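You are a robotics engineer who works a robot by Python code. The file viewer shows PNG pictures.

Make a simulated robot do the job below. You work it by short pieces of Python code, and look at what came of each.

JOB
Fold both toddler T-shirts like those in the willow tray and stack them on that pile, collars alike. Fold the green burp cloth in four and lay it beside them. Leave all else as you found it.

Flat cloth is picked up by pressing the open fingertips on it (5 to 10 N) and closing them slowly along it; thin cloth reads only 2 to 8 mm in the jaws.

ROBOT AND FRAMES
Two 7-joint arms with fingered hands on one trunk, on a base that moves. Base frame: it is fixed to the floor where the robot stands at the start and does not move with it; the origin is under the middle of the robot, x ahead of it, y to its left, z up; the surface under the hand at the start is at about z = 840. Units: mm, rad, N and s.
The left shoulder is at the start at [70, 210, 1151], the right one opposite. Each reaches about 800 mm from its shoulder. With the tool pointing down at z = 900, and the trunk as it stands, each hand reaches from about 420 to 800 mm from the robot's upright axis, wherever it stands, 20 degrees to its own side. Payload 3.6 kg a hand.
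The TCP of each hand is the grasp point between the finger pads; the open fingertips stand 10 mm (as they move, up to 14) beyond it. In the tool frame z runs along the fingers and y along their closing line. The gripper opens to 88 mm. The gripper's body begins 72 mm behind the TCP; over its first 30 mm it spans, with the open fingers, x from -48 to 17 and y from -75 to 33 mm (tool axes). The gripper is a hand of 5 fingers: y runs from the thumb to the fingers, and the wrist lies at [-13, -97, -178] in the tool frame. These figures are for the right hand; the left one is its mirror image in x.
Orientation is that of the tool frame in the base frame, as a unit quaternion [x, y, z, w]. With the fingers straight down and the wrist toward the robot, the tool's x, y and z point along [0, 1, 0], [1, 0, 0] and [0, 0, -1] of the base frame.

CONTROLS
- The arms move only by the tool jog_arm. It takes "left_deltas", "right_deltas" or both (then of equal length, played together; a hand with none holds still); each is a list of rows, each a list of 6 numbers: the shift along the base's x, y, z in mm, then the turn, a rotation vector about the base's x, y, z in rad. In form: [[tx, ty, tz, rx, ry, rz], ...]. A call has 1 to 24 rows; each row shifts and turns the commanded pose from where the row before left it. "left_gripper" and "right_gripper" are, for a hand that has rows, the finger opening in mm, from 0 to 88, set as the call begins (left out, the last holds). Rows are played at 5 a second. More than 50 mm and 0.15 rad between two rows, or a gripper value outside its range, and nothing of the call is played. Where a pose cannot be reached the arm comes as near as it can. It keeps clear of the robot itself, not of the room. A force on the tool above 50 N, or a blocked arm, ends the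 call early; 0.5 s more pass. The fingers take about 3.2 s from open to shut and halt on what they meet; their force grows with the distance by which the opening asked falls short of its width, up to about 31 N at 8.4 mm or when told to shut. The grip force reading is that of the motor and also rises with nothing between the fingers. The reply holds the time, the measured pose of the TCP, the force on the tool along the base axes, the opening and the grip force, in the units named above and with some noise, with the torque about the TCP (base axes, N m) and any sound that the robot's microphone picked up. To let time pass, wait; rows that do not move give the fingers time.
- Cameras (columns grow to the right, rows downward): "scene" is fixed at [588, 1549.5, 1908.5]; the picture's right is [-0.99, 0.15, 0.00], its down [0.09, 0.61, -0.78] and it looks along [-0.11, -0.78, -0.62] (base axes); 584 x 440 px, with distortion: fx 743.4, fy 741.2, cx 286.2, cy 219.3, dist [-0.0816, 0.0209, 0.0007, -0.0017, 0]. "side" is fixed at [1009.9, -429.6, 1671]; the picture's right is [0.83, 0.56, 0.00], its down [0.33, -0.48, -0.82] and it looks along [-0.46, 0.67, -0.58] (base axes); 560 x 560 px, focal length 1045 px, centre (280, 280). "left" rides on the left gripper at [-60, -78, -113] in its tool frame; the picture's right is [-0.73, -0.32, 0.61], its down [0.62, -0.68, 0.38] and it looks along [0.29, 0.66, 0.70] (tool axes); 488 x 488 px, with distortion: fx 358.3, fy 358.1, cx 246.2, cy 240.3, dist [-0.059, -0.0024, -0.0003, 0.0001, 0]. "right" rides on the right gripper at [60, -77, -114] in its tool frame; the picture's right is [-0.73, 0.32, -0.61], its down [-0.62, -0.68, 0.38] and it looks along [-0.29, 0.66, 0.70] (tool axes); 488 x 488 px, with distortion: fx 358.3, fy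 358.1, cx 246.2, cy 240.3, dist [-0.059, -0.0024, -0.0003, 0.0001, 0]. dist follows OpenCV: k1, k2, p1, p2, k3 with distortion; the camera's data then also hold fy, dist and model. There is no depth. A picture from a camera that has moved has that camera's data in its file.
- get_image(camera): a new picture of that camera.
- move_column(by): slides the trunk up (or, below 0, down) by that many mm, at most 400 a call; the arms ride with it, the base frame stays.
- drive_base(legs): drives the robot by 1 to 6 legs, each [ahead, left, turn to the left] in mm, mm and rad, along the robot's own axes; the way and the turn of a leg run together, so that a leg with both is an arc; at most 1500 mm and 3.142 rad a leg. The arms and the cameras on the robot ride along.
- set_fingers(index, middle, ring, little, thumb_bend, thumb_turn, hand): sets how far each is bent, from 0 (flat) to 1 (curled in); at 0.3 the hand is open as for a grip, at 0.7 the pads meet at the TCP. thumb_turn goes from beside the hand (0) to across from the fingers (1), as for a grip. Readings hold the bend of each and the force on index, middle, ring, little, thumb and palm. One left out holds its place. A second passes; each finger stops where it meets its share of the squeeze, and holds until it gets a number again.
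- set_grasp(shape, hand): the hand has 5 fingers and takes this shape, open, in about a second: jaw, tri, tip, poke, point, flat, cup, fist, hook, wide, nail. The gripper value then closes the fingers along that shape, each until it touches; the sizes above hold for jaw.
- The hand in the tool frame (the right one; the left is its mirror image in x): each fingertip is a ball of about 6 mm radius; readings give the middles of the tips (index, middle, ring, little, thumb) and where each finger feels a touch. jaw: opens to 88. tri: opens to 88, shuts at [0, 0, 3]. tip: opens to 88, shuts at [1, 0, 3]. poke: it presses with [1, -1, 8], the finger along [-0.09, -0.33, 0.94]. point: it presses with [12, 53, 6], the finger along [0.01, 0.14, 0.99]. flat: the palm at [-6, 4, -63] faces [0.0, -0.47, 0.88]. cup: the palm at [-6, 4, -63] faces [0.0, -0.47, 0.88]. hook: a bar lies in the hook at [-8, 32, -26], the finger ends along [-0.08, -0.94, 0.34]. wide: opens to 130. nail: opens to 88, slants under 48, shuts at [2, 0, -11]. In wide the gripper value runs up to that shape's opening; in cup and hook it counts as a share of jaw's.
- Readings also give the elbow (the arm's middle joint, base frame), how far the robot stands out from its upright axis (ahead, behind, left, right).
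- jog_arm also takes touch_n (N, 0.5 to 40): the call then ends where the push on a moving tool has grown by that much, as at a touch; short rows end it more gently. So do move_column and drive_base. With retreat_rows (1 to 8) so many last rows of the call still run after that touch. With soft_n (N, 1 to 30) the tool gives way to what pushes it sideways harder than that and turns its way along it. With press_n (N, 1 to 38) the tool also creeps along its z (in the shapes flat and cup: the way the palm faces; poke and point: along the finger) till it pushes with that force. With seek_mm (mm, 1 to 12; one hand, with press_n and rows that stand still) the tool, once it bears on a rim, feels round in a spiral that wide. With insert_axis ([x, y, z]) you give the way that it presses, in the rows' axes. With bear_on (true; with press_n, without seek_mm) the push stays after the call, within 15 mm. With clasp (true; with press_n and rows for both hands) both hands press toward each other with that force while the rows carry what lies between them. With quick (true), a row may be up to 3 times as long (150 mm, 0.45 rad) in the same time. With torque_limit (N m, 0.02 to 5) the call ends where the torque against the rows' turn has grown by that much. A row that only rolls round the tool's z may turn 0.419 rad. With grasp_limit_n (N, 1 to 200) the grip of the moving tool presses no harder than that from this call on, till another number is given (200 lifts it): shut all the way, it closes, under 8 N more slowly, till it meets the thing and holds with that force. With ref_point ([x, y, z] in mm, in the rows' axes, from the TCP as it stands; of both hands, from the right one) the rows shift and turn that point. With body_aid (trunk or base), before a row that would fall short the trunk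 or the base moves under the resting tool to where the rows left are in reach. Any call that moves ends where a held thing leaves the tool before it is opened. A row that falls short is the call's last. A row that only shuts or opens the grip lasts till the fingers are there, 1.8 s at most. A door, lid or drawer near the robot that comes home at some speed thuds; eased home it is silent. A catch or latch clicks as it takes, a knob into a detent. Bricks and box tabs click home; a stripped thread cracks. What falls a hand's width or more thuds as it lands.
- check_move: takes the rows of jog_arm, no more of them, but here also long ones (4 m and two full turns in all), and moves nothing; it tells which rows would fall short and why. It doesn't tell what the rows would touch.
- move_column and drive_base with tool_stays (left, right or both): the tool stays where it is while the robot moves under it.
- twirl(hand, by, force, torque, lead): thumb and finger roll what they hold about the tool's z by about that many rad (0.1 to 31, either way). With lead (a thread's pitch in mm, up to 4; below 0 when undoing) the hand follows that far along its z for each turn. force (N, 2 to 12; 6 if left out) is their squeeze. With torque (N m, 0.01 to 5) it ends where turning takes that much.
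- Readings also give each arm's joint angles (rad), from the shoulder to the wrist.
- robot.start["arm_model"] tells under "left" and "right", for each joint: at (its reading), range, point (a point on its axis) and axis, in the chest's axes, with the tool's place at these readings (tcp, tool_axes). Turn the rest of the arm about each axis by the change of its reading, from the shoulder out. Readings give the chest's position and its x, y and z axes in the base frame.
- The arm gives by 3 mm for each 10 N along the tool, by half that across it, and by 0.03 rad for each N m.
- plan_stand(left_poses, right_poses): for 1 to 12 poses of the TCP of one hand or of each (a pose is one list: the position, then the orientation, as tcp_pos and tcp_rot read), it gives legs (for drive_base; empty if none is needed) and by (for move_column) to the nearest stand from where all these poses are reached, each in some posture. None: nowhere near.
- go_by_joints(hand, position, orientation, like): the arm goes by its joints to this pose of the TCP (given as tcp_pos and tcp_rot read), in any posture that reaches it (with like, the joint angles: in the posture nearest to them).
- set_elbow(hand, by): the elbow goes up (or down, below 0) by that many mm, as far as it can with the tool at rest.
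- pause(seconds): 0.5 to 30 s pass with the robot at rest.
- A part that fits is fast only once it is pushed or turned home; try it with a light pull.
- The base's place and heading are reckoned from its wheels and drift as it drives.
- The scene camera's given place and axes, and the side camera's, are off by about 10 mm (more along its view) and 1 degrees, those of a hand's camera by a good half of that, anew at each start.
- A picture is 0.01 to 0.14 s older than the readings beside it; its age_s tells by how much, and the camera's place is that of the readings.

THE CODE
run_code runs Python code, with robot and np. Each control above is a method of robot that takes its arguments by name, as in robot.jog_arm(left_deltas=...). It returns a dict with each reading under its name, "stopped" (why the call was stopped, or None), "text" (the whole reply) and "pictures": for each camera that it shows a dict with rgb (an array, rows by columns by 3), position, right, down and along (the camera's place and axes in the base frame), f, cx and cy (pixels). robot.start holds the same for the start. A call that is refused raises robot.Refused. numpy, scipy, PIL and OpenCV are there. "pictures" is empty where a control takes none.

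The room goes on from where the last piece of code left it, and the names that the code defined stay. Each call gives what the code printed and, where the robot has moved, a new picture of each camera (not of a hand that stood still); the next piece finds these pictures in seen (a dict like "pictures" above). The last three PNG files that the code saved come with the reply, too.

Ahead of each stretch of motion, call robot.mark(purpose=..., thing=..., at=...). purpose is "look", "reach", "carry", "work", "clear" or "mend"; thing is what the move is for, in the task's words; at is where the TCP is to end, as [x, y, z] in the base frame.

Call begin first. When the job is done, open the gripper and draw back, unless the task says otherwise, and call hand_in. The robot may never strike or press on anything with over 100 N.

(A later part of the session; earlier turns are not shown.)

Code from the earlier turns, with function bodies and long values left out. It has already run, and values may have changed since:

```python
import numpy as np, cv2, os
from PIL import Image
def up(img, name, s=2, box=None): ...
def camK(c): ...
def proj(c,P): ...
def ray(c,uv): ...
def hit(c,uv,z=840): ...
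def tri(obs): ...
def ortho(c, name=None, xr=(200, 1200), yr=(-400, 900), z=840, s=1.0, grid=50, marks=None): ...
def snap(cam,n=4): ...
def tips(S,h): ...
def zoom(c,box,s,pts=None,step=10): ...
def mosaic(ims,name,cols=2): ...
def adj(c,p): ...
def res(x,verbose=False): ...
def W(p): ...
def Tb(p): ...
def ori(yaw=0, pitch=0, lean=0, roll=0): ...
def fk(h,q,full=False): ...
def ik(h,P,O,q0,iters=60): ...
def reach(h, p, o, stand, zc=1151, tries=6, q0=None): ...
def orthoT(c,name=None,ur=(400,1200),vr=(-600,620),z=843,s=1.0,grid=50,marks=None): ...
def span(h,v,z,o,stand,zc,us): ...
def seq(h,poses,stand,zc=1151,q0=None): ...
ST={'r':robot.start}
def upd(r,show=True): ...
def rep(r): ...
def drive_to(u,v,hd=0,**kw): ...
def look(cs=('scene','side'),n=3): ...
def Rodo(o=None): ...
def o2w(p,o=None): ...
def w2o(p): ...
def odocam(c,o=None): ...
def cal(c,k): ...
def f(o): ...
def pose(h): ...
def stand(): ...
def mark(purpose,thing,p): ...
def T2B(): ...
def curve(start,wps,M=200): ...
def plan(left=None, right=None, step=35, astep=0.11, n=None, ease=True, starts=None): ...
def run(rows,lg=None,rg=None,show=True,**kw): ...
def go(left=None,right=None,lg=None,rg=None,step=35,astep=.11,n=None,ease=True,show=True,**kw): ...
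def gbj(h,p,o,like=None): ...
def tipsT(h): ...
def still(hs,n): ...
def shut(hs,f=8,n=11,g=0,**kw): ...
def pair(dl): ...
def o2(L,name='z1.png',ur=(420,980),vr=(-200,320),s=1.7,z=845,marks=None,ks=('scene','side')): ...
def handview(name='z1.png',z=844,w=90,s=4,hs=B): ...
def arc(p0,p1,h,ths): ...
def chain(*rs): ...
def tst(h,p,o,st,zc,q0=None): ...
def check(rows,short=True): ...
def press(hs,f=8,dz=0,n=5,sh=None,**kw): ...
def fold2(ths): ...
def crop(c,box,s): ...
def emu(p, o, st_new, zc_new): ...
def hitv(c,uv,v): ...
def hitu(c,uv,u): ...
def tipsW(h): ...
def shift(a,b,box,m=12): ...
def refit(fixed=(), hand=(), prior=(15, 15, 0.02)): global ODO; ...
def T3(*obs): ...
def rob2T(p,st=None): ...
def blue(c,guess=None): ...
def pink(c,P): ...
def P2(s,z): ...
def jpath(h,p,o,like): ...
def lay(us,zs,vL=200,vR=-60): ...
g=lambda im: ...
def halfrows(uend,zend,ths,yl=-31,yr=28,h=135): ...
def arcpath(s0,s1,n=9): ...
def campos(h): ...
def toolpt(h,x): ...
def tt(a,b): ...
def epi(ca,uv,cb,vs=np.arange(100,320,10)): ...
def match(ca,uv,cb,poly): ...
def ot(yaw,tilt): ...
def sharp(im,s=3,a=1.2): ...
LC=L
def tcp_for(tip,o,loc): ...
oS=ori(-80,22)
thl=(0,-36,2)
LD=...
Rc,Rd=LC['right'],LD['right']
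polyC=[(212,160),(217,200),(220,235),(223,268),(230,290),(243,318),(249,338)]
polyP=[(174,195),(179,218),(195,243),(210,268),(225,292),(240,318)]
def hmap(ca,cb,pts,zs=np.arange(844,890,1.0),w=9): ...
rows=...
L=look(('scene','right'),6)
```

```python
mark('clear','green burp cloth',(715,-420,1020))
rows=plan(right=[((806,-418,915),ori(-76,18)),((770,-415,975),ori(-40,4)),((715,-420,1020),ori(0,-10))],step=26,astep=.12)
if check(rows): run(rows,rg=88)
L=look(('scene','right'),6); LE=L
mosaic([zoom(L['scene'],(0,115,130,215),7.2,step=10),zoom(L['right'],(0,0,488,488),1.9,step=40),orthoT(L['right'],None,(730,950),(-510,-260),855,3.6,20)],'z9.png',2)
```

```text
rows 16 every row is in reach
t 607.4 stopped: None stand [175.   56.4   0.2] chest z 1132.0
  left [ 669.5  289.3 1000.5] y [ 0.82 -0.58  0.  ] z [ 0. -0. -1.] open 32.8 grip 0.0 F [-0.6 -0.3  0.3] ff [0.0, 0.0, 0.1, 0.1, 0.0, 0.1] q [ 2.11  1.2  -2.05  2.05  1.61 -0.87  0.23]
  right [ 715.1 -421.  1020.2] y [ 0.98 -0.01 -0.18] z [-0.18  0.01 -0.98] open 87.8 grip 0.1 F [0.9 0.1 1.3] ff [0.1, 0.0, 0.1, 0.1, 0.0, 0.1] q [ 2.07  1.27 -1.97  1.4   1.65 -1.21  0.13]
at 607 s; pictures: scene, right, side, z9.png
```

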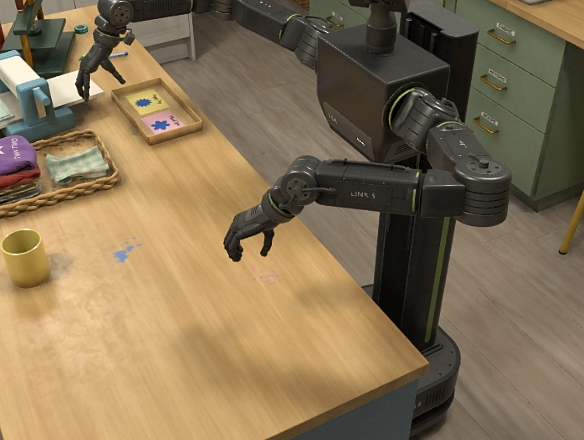

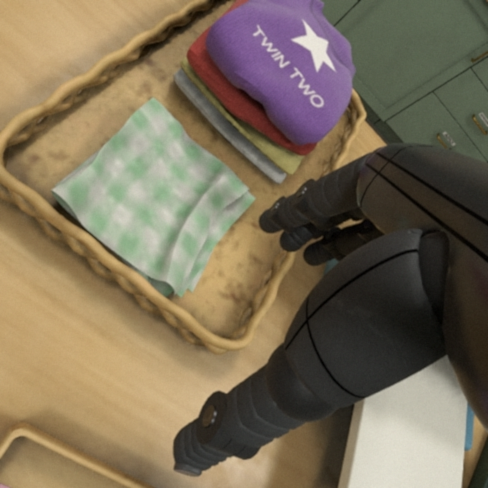

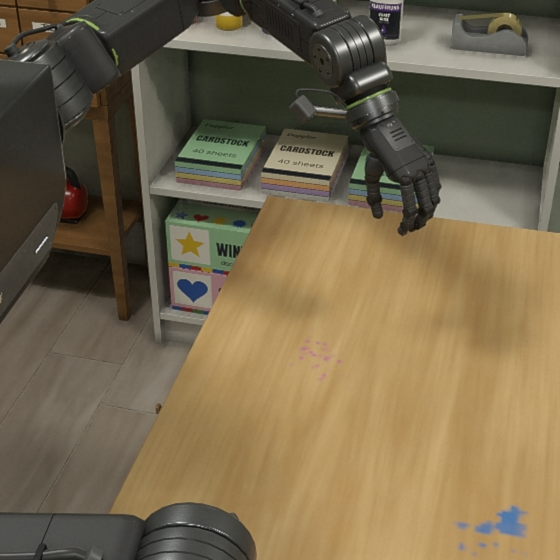

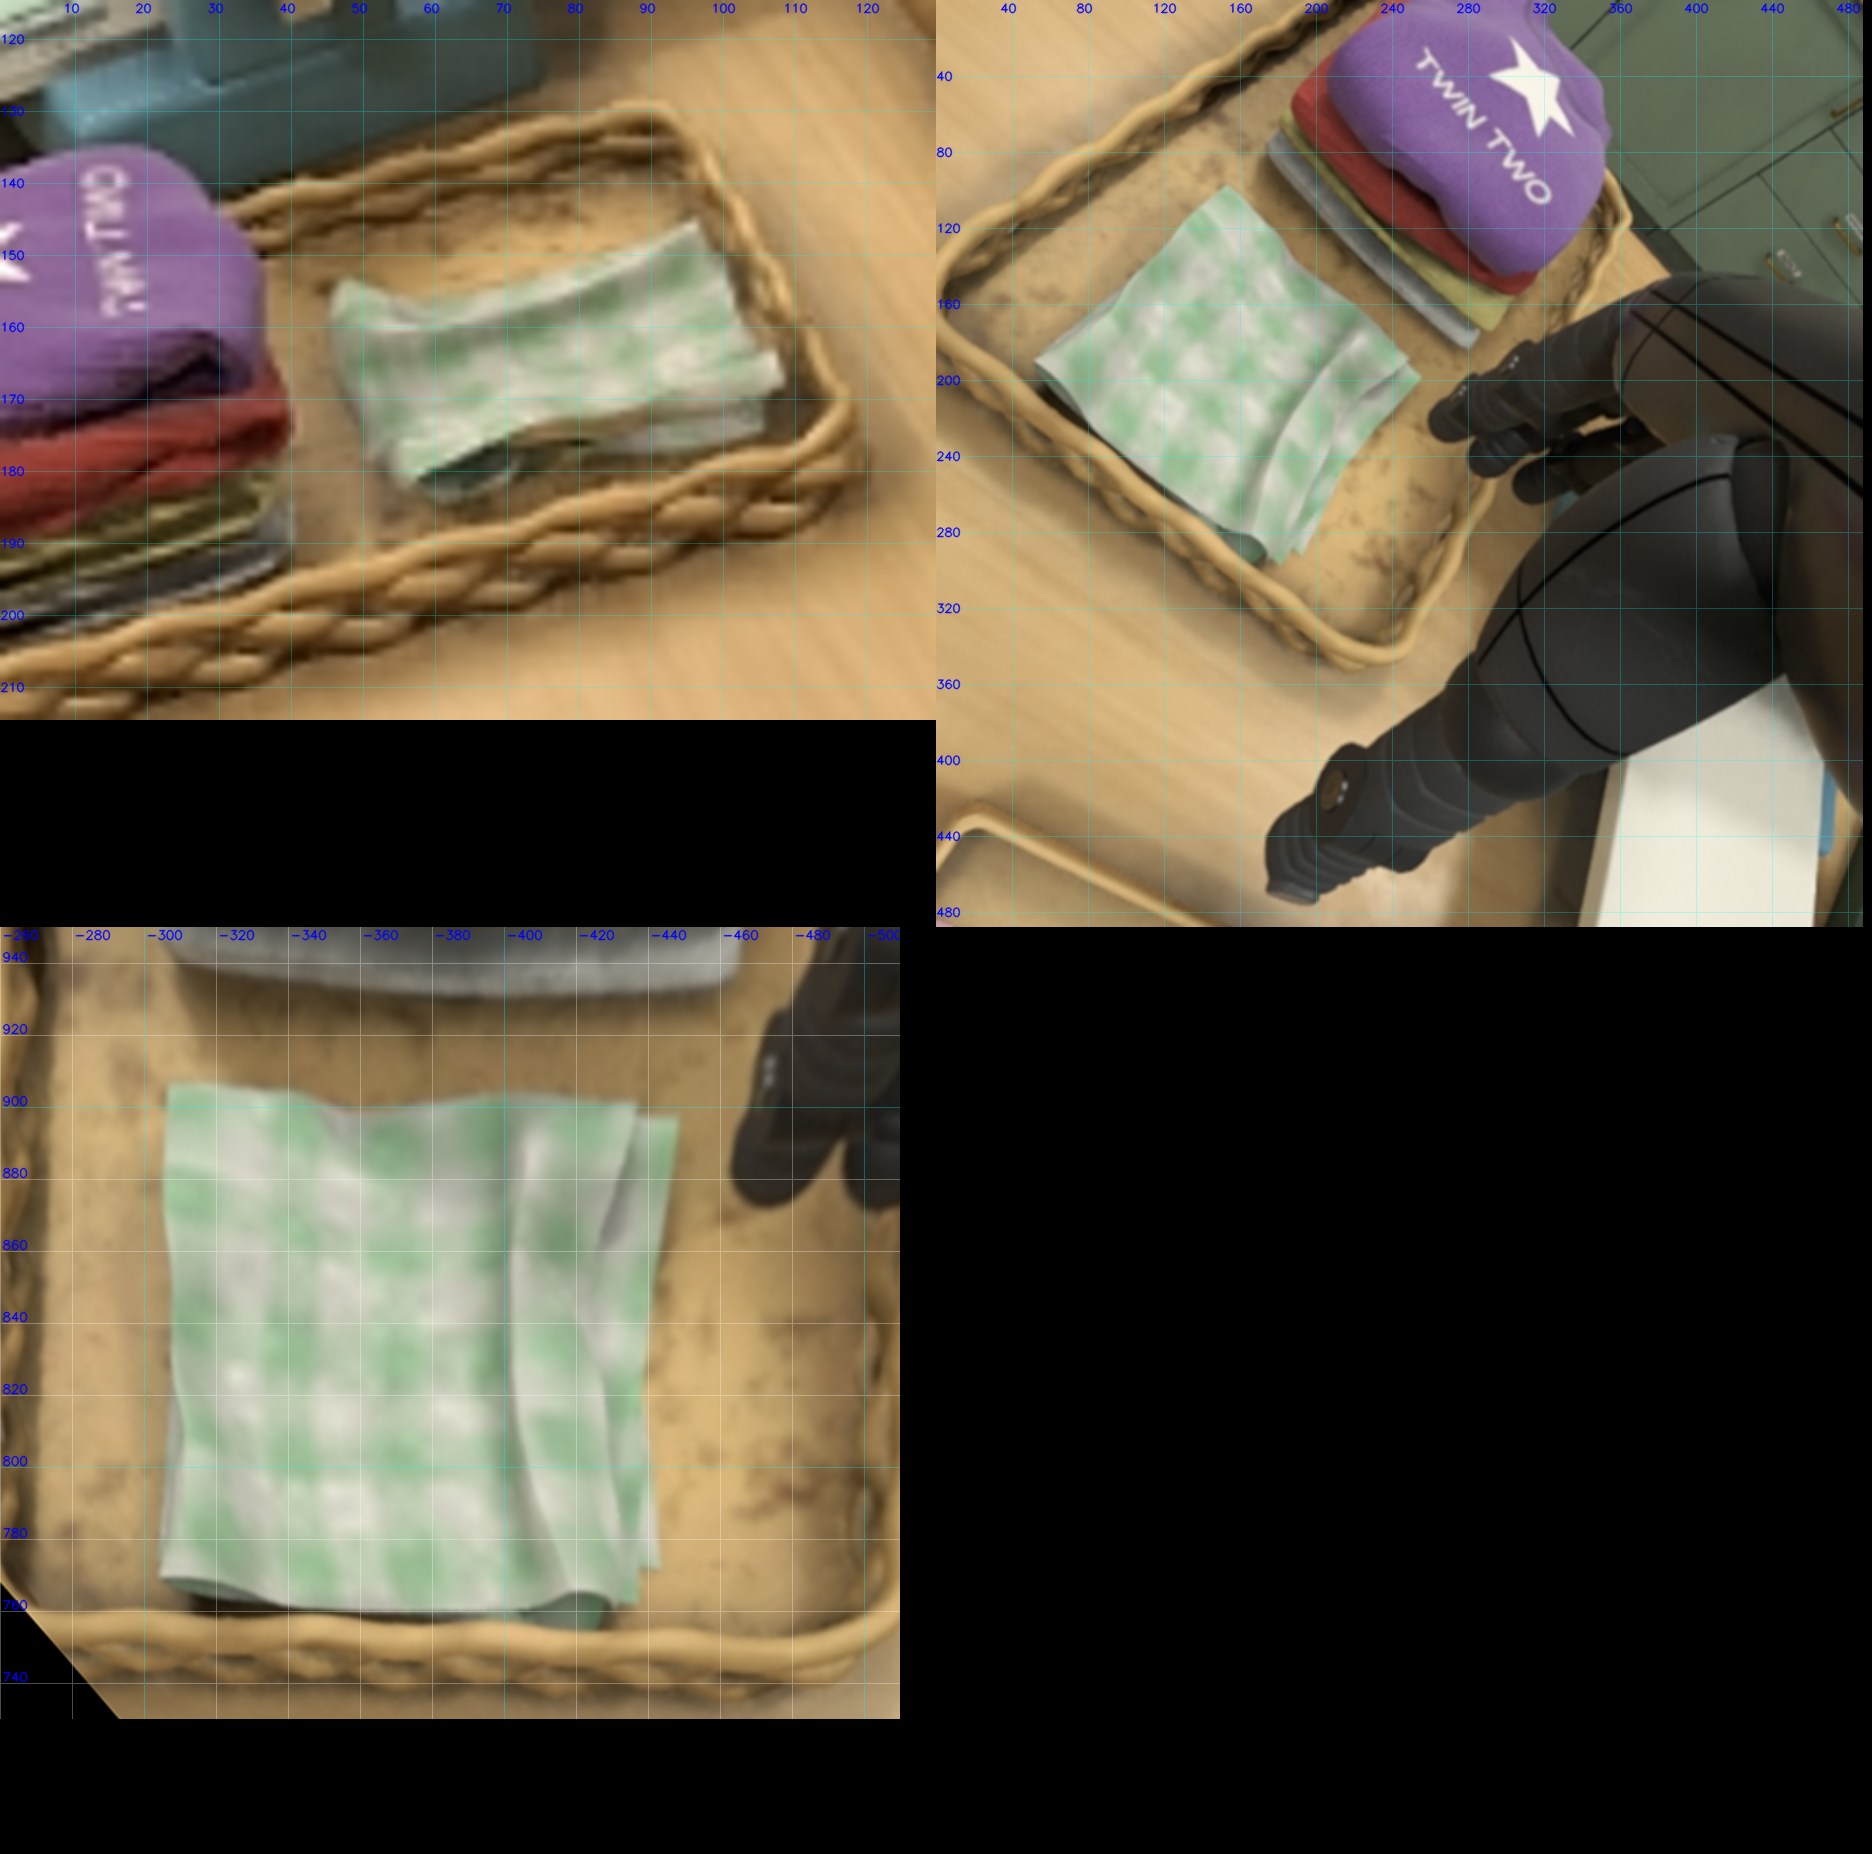

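```python
s0=robot.start['pictures']['scene']['rgb']; s1=LE['scene']['rgb']
up=lambda im: np.array(Image.fromarray(im).crop((0,0,440,440)).resize((880,880),Image.BICUBIC))
mosaic([up(s0),up(s1),zoom(LE['right'],(150,0,390,200),3.6,step=400)],'z6.png',2)
print(ST['r']['text'][:900])
```

```text
time_s: 607.4
left_tcp_pos: [540.6, 503.1, 1000.5]
left_tcp_rot: [0.797, 0.604, 0.001, 0.001]
left_ft_force: [-0.4, -0.5, 0.3]
left_ft_torque: [0.06, -0.02, 0.04]
left_opening: 32.8
left_grasp_force: 0.0
left_shape: jaw
left_bend: [0.56, 0.55, 0.55, 0.56, 0.55, 1.0]
left_finger forces: [0.0, 0.0, 0.1, 0.1, 0.0, 0.1]
left_fingertips: [[-5.5, 22.4, 3.2], [9.0, 21.6, 3.3], [22.8, 22.0, 0.0], [36.2, 23.7, -10.0], [-0.7, -23.3, 1.6]]
left_joint angles: [2.114, 1.197, -2.053, 2.046, 1.613, -0.873, 0.23]
left_elbow: [173.0, 642.0, 1191.0]
right_tcp_pos: [821.3, -150.9, 1020.2]
right_tcp_rot: [0.577, 0.812, -0.07, -0.055]
right_ft_force: [0.8, 0.4, 1.3]
right_ft_torque: [-0.07, 0.17, 0.0]
right_opening: 87.8
right_grasp_force: 0.1
right_shape: jaw
right_bend: [0.3, 0.3, 0.3, 0.33, 0.3, 0.97]
right_finger forces: [0.1, 0.0, 0.1, 0.1, 0.0, 0.1]
right_fingertips: [[5.0, 49.6, 2.4], [-8.7, 50.1, 2.8
at 607 s; pictures: z6.png
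```

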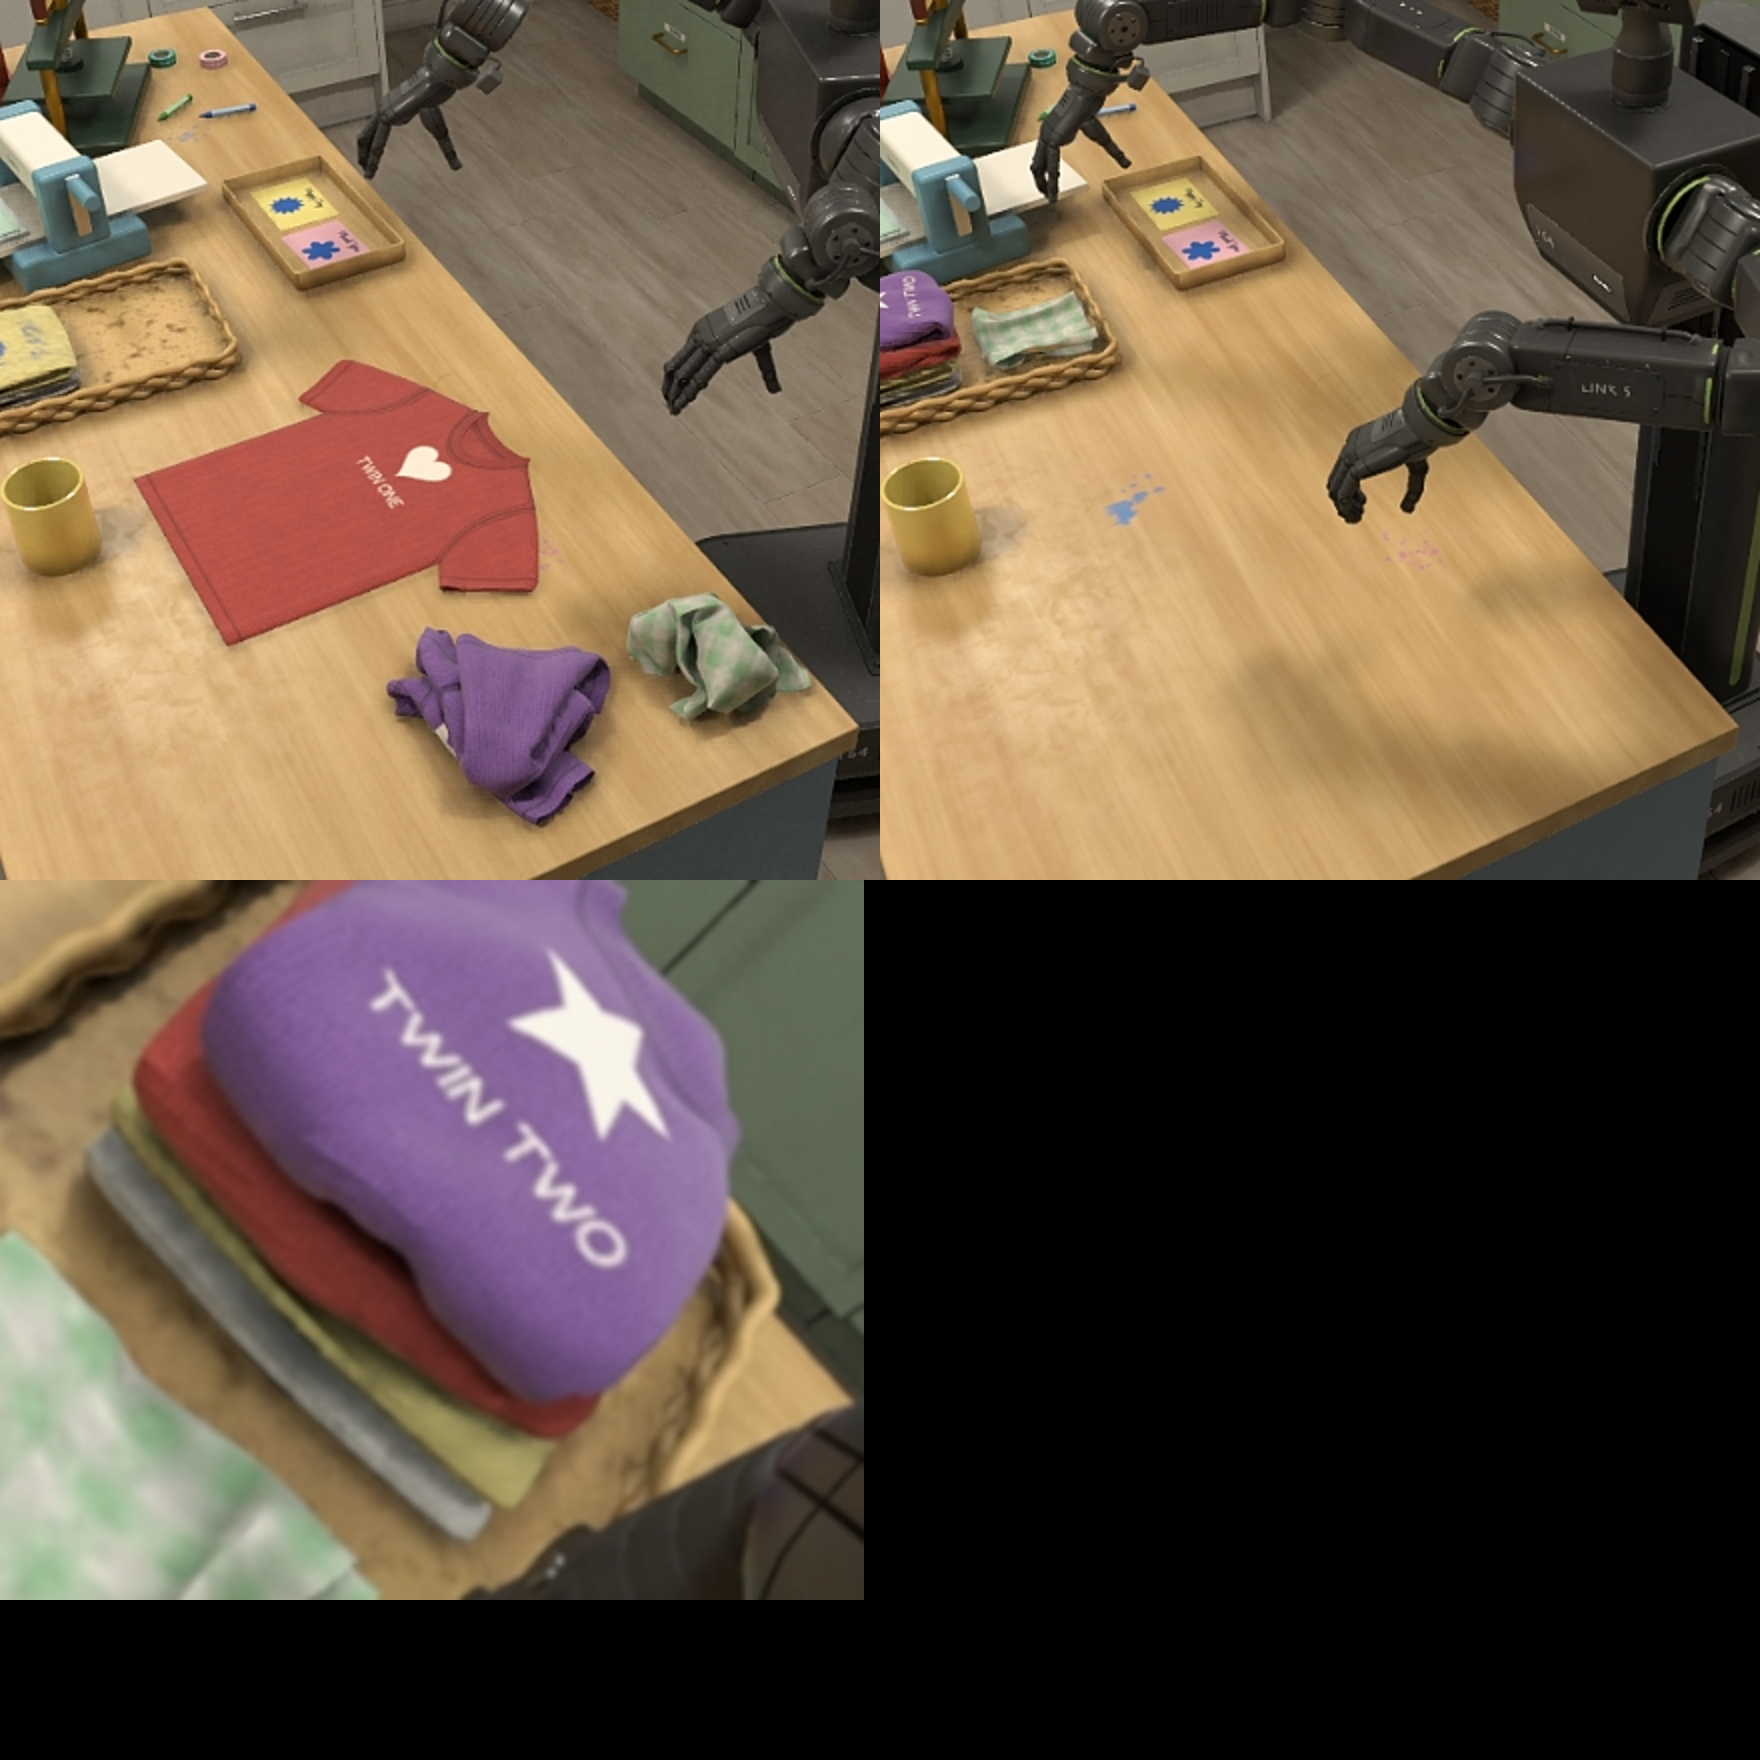

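View /workdir/runs/start0/z6.png

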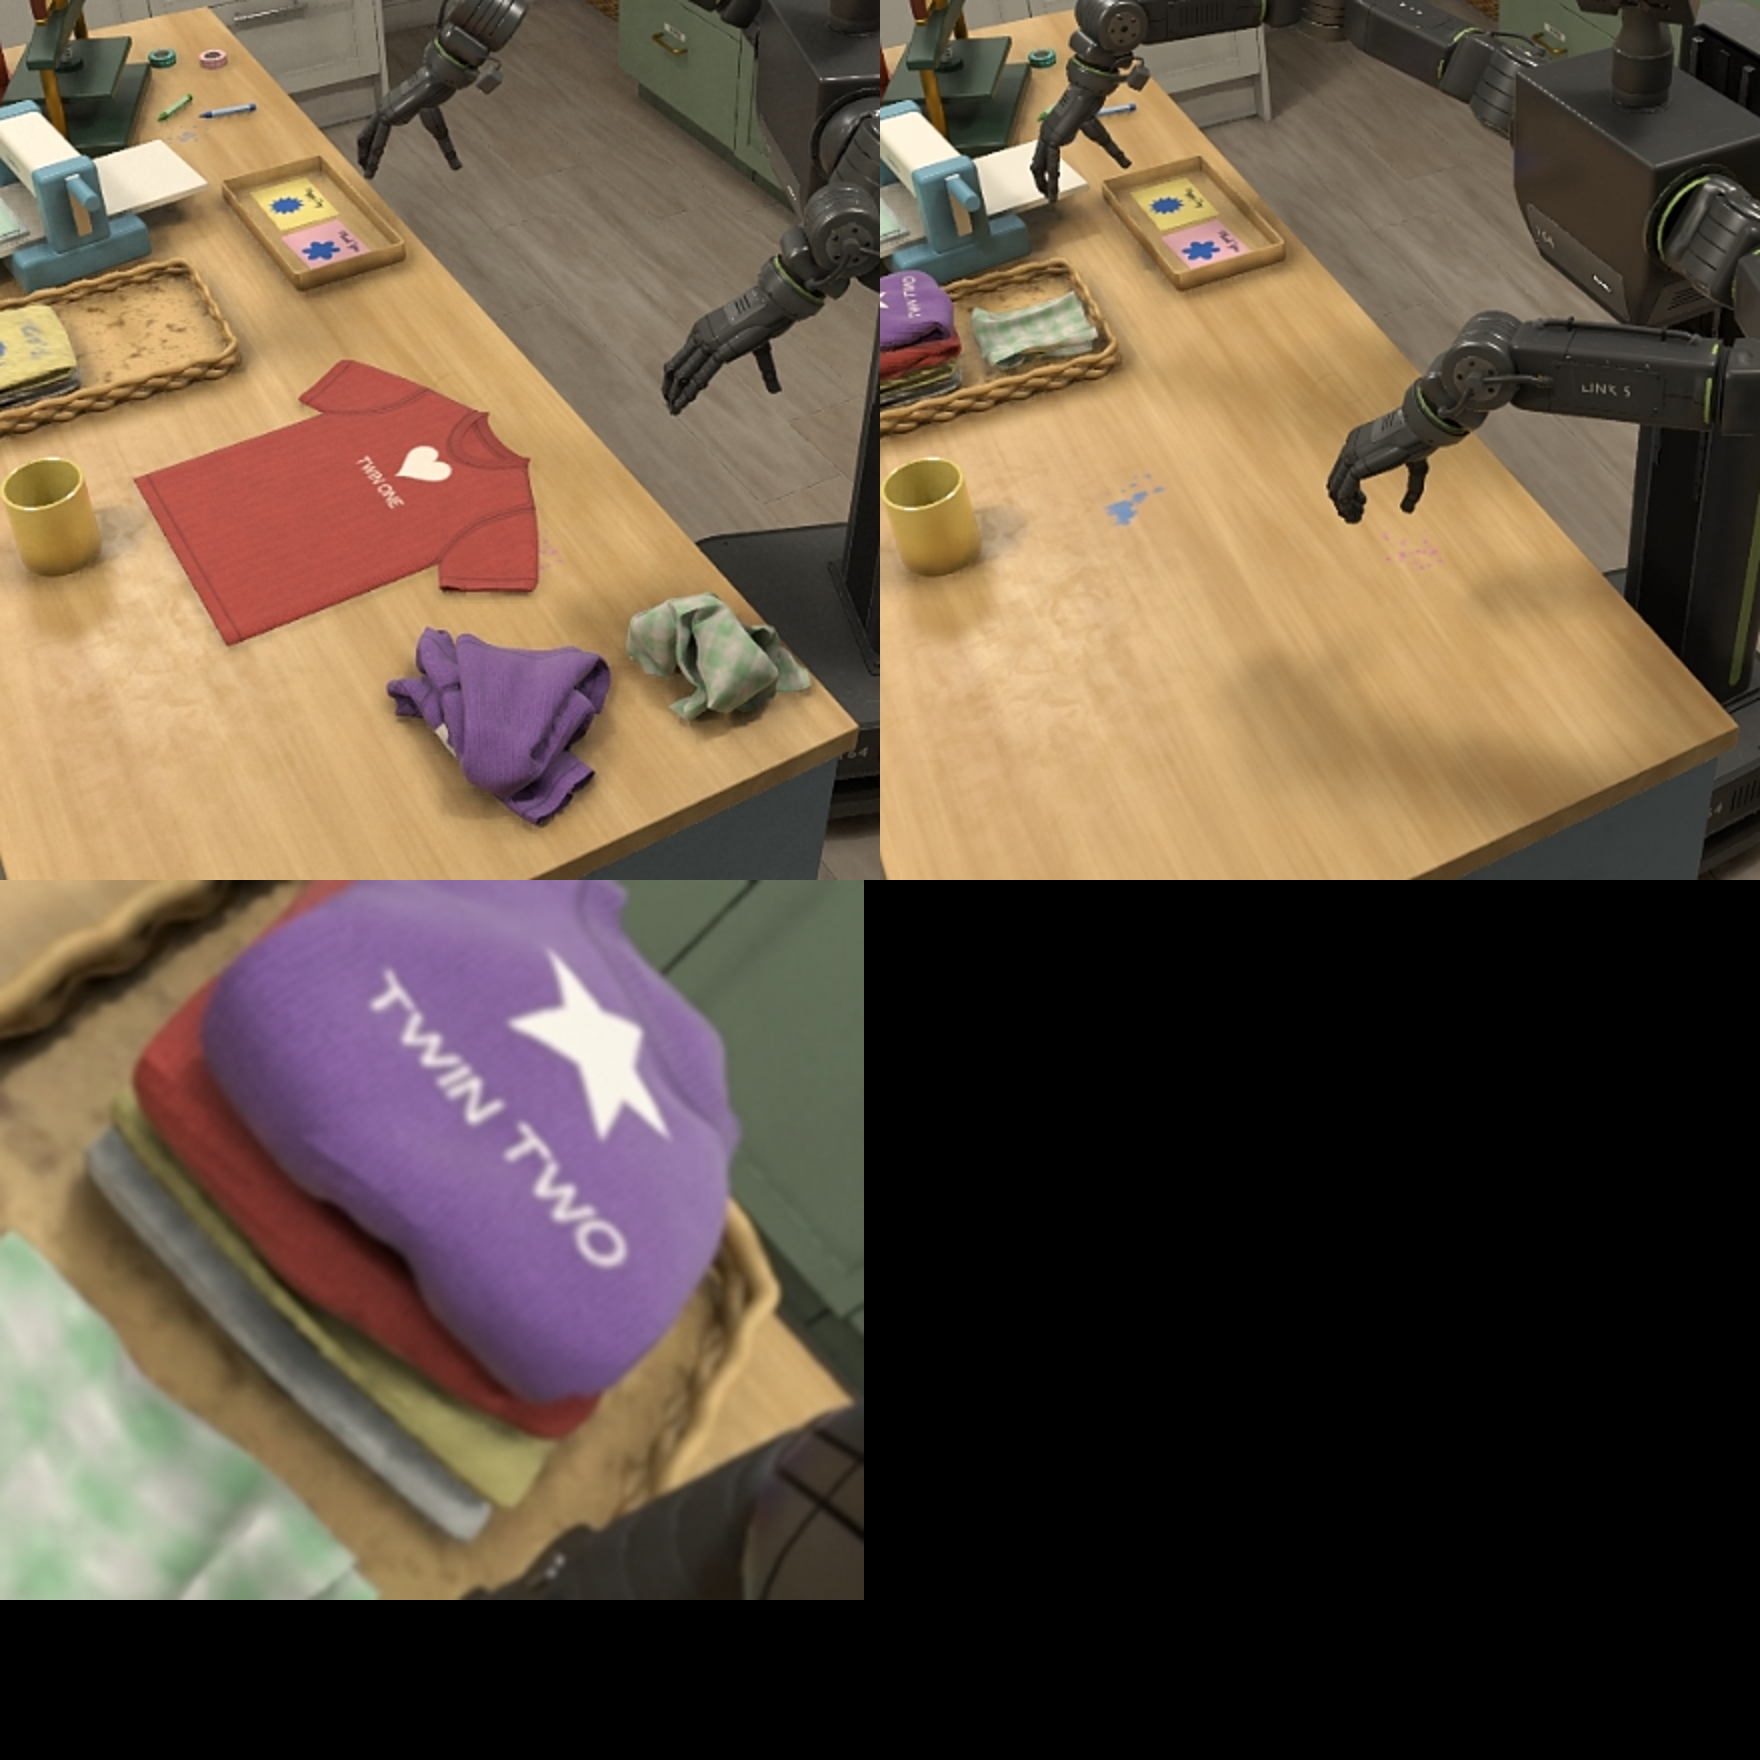

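Request:
hand_in()

```text
Handed in.
```

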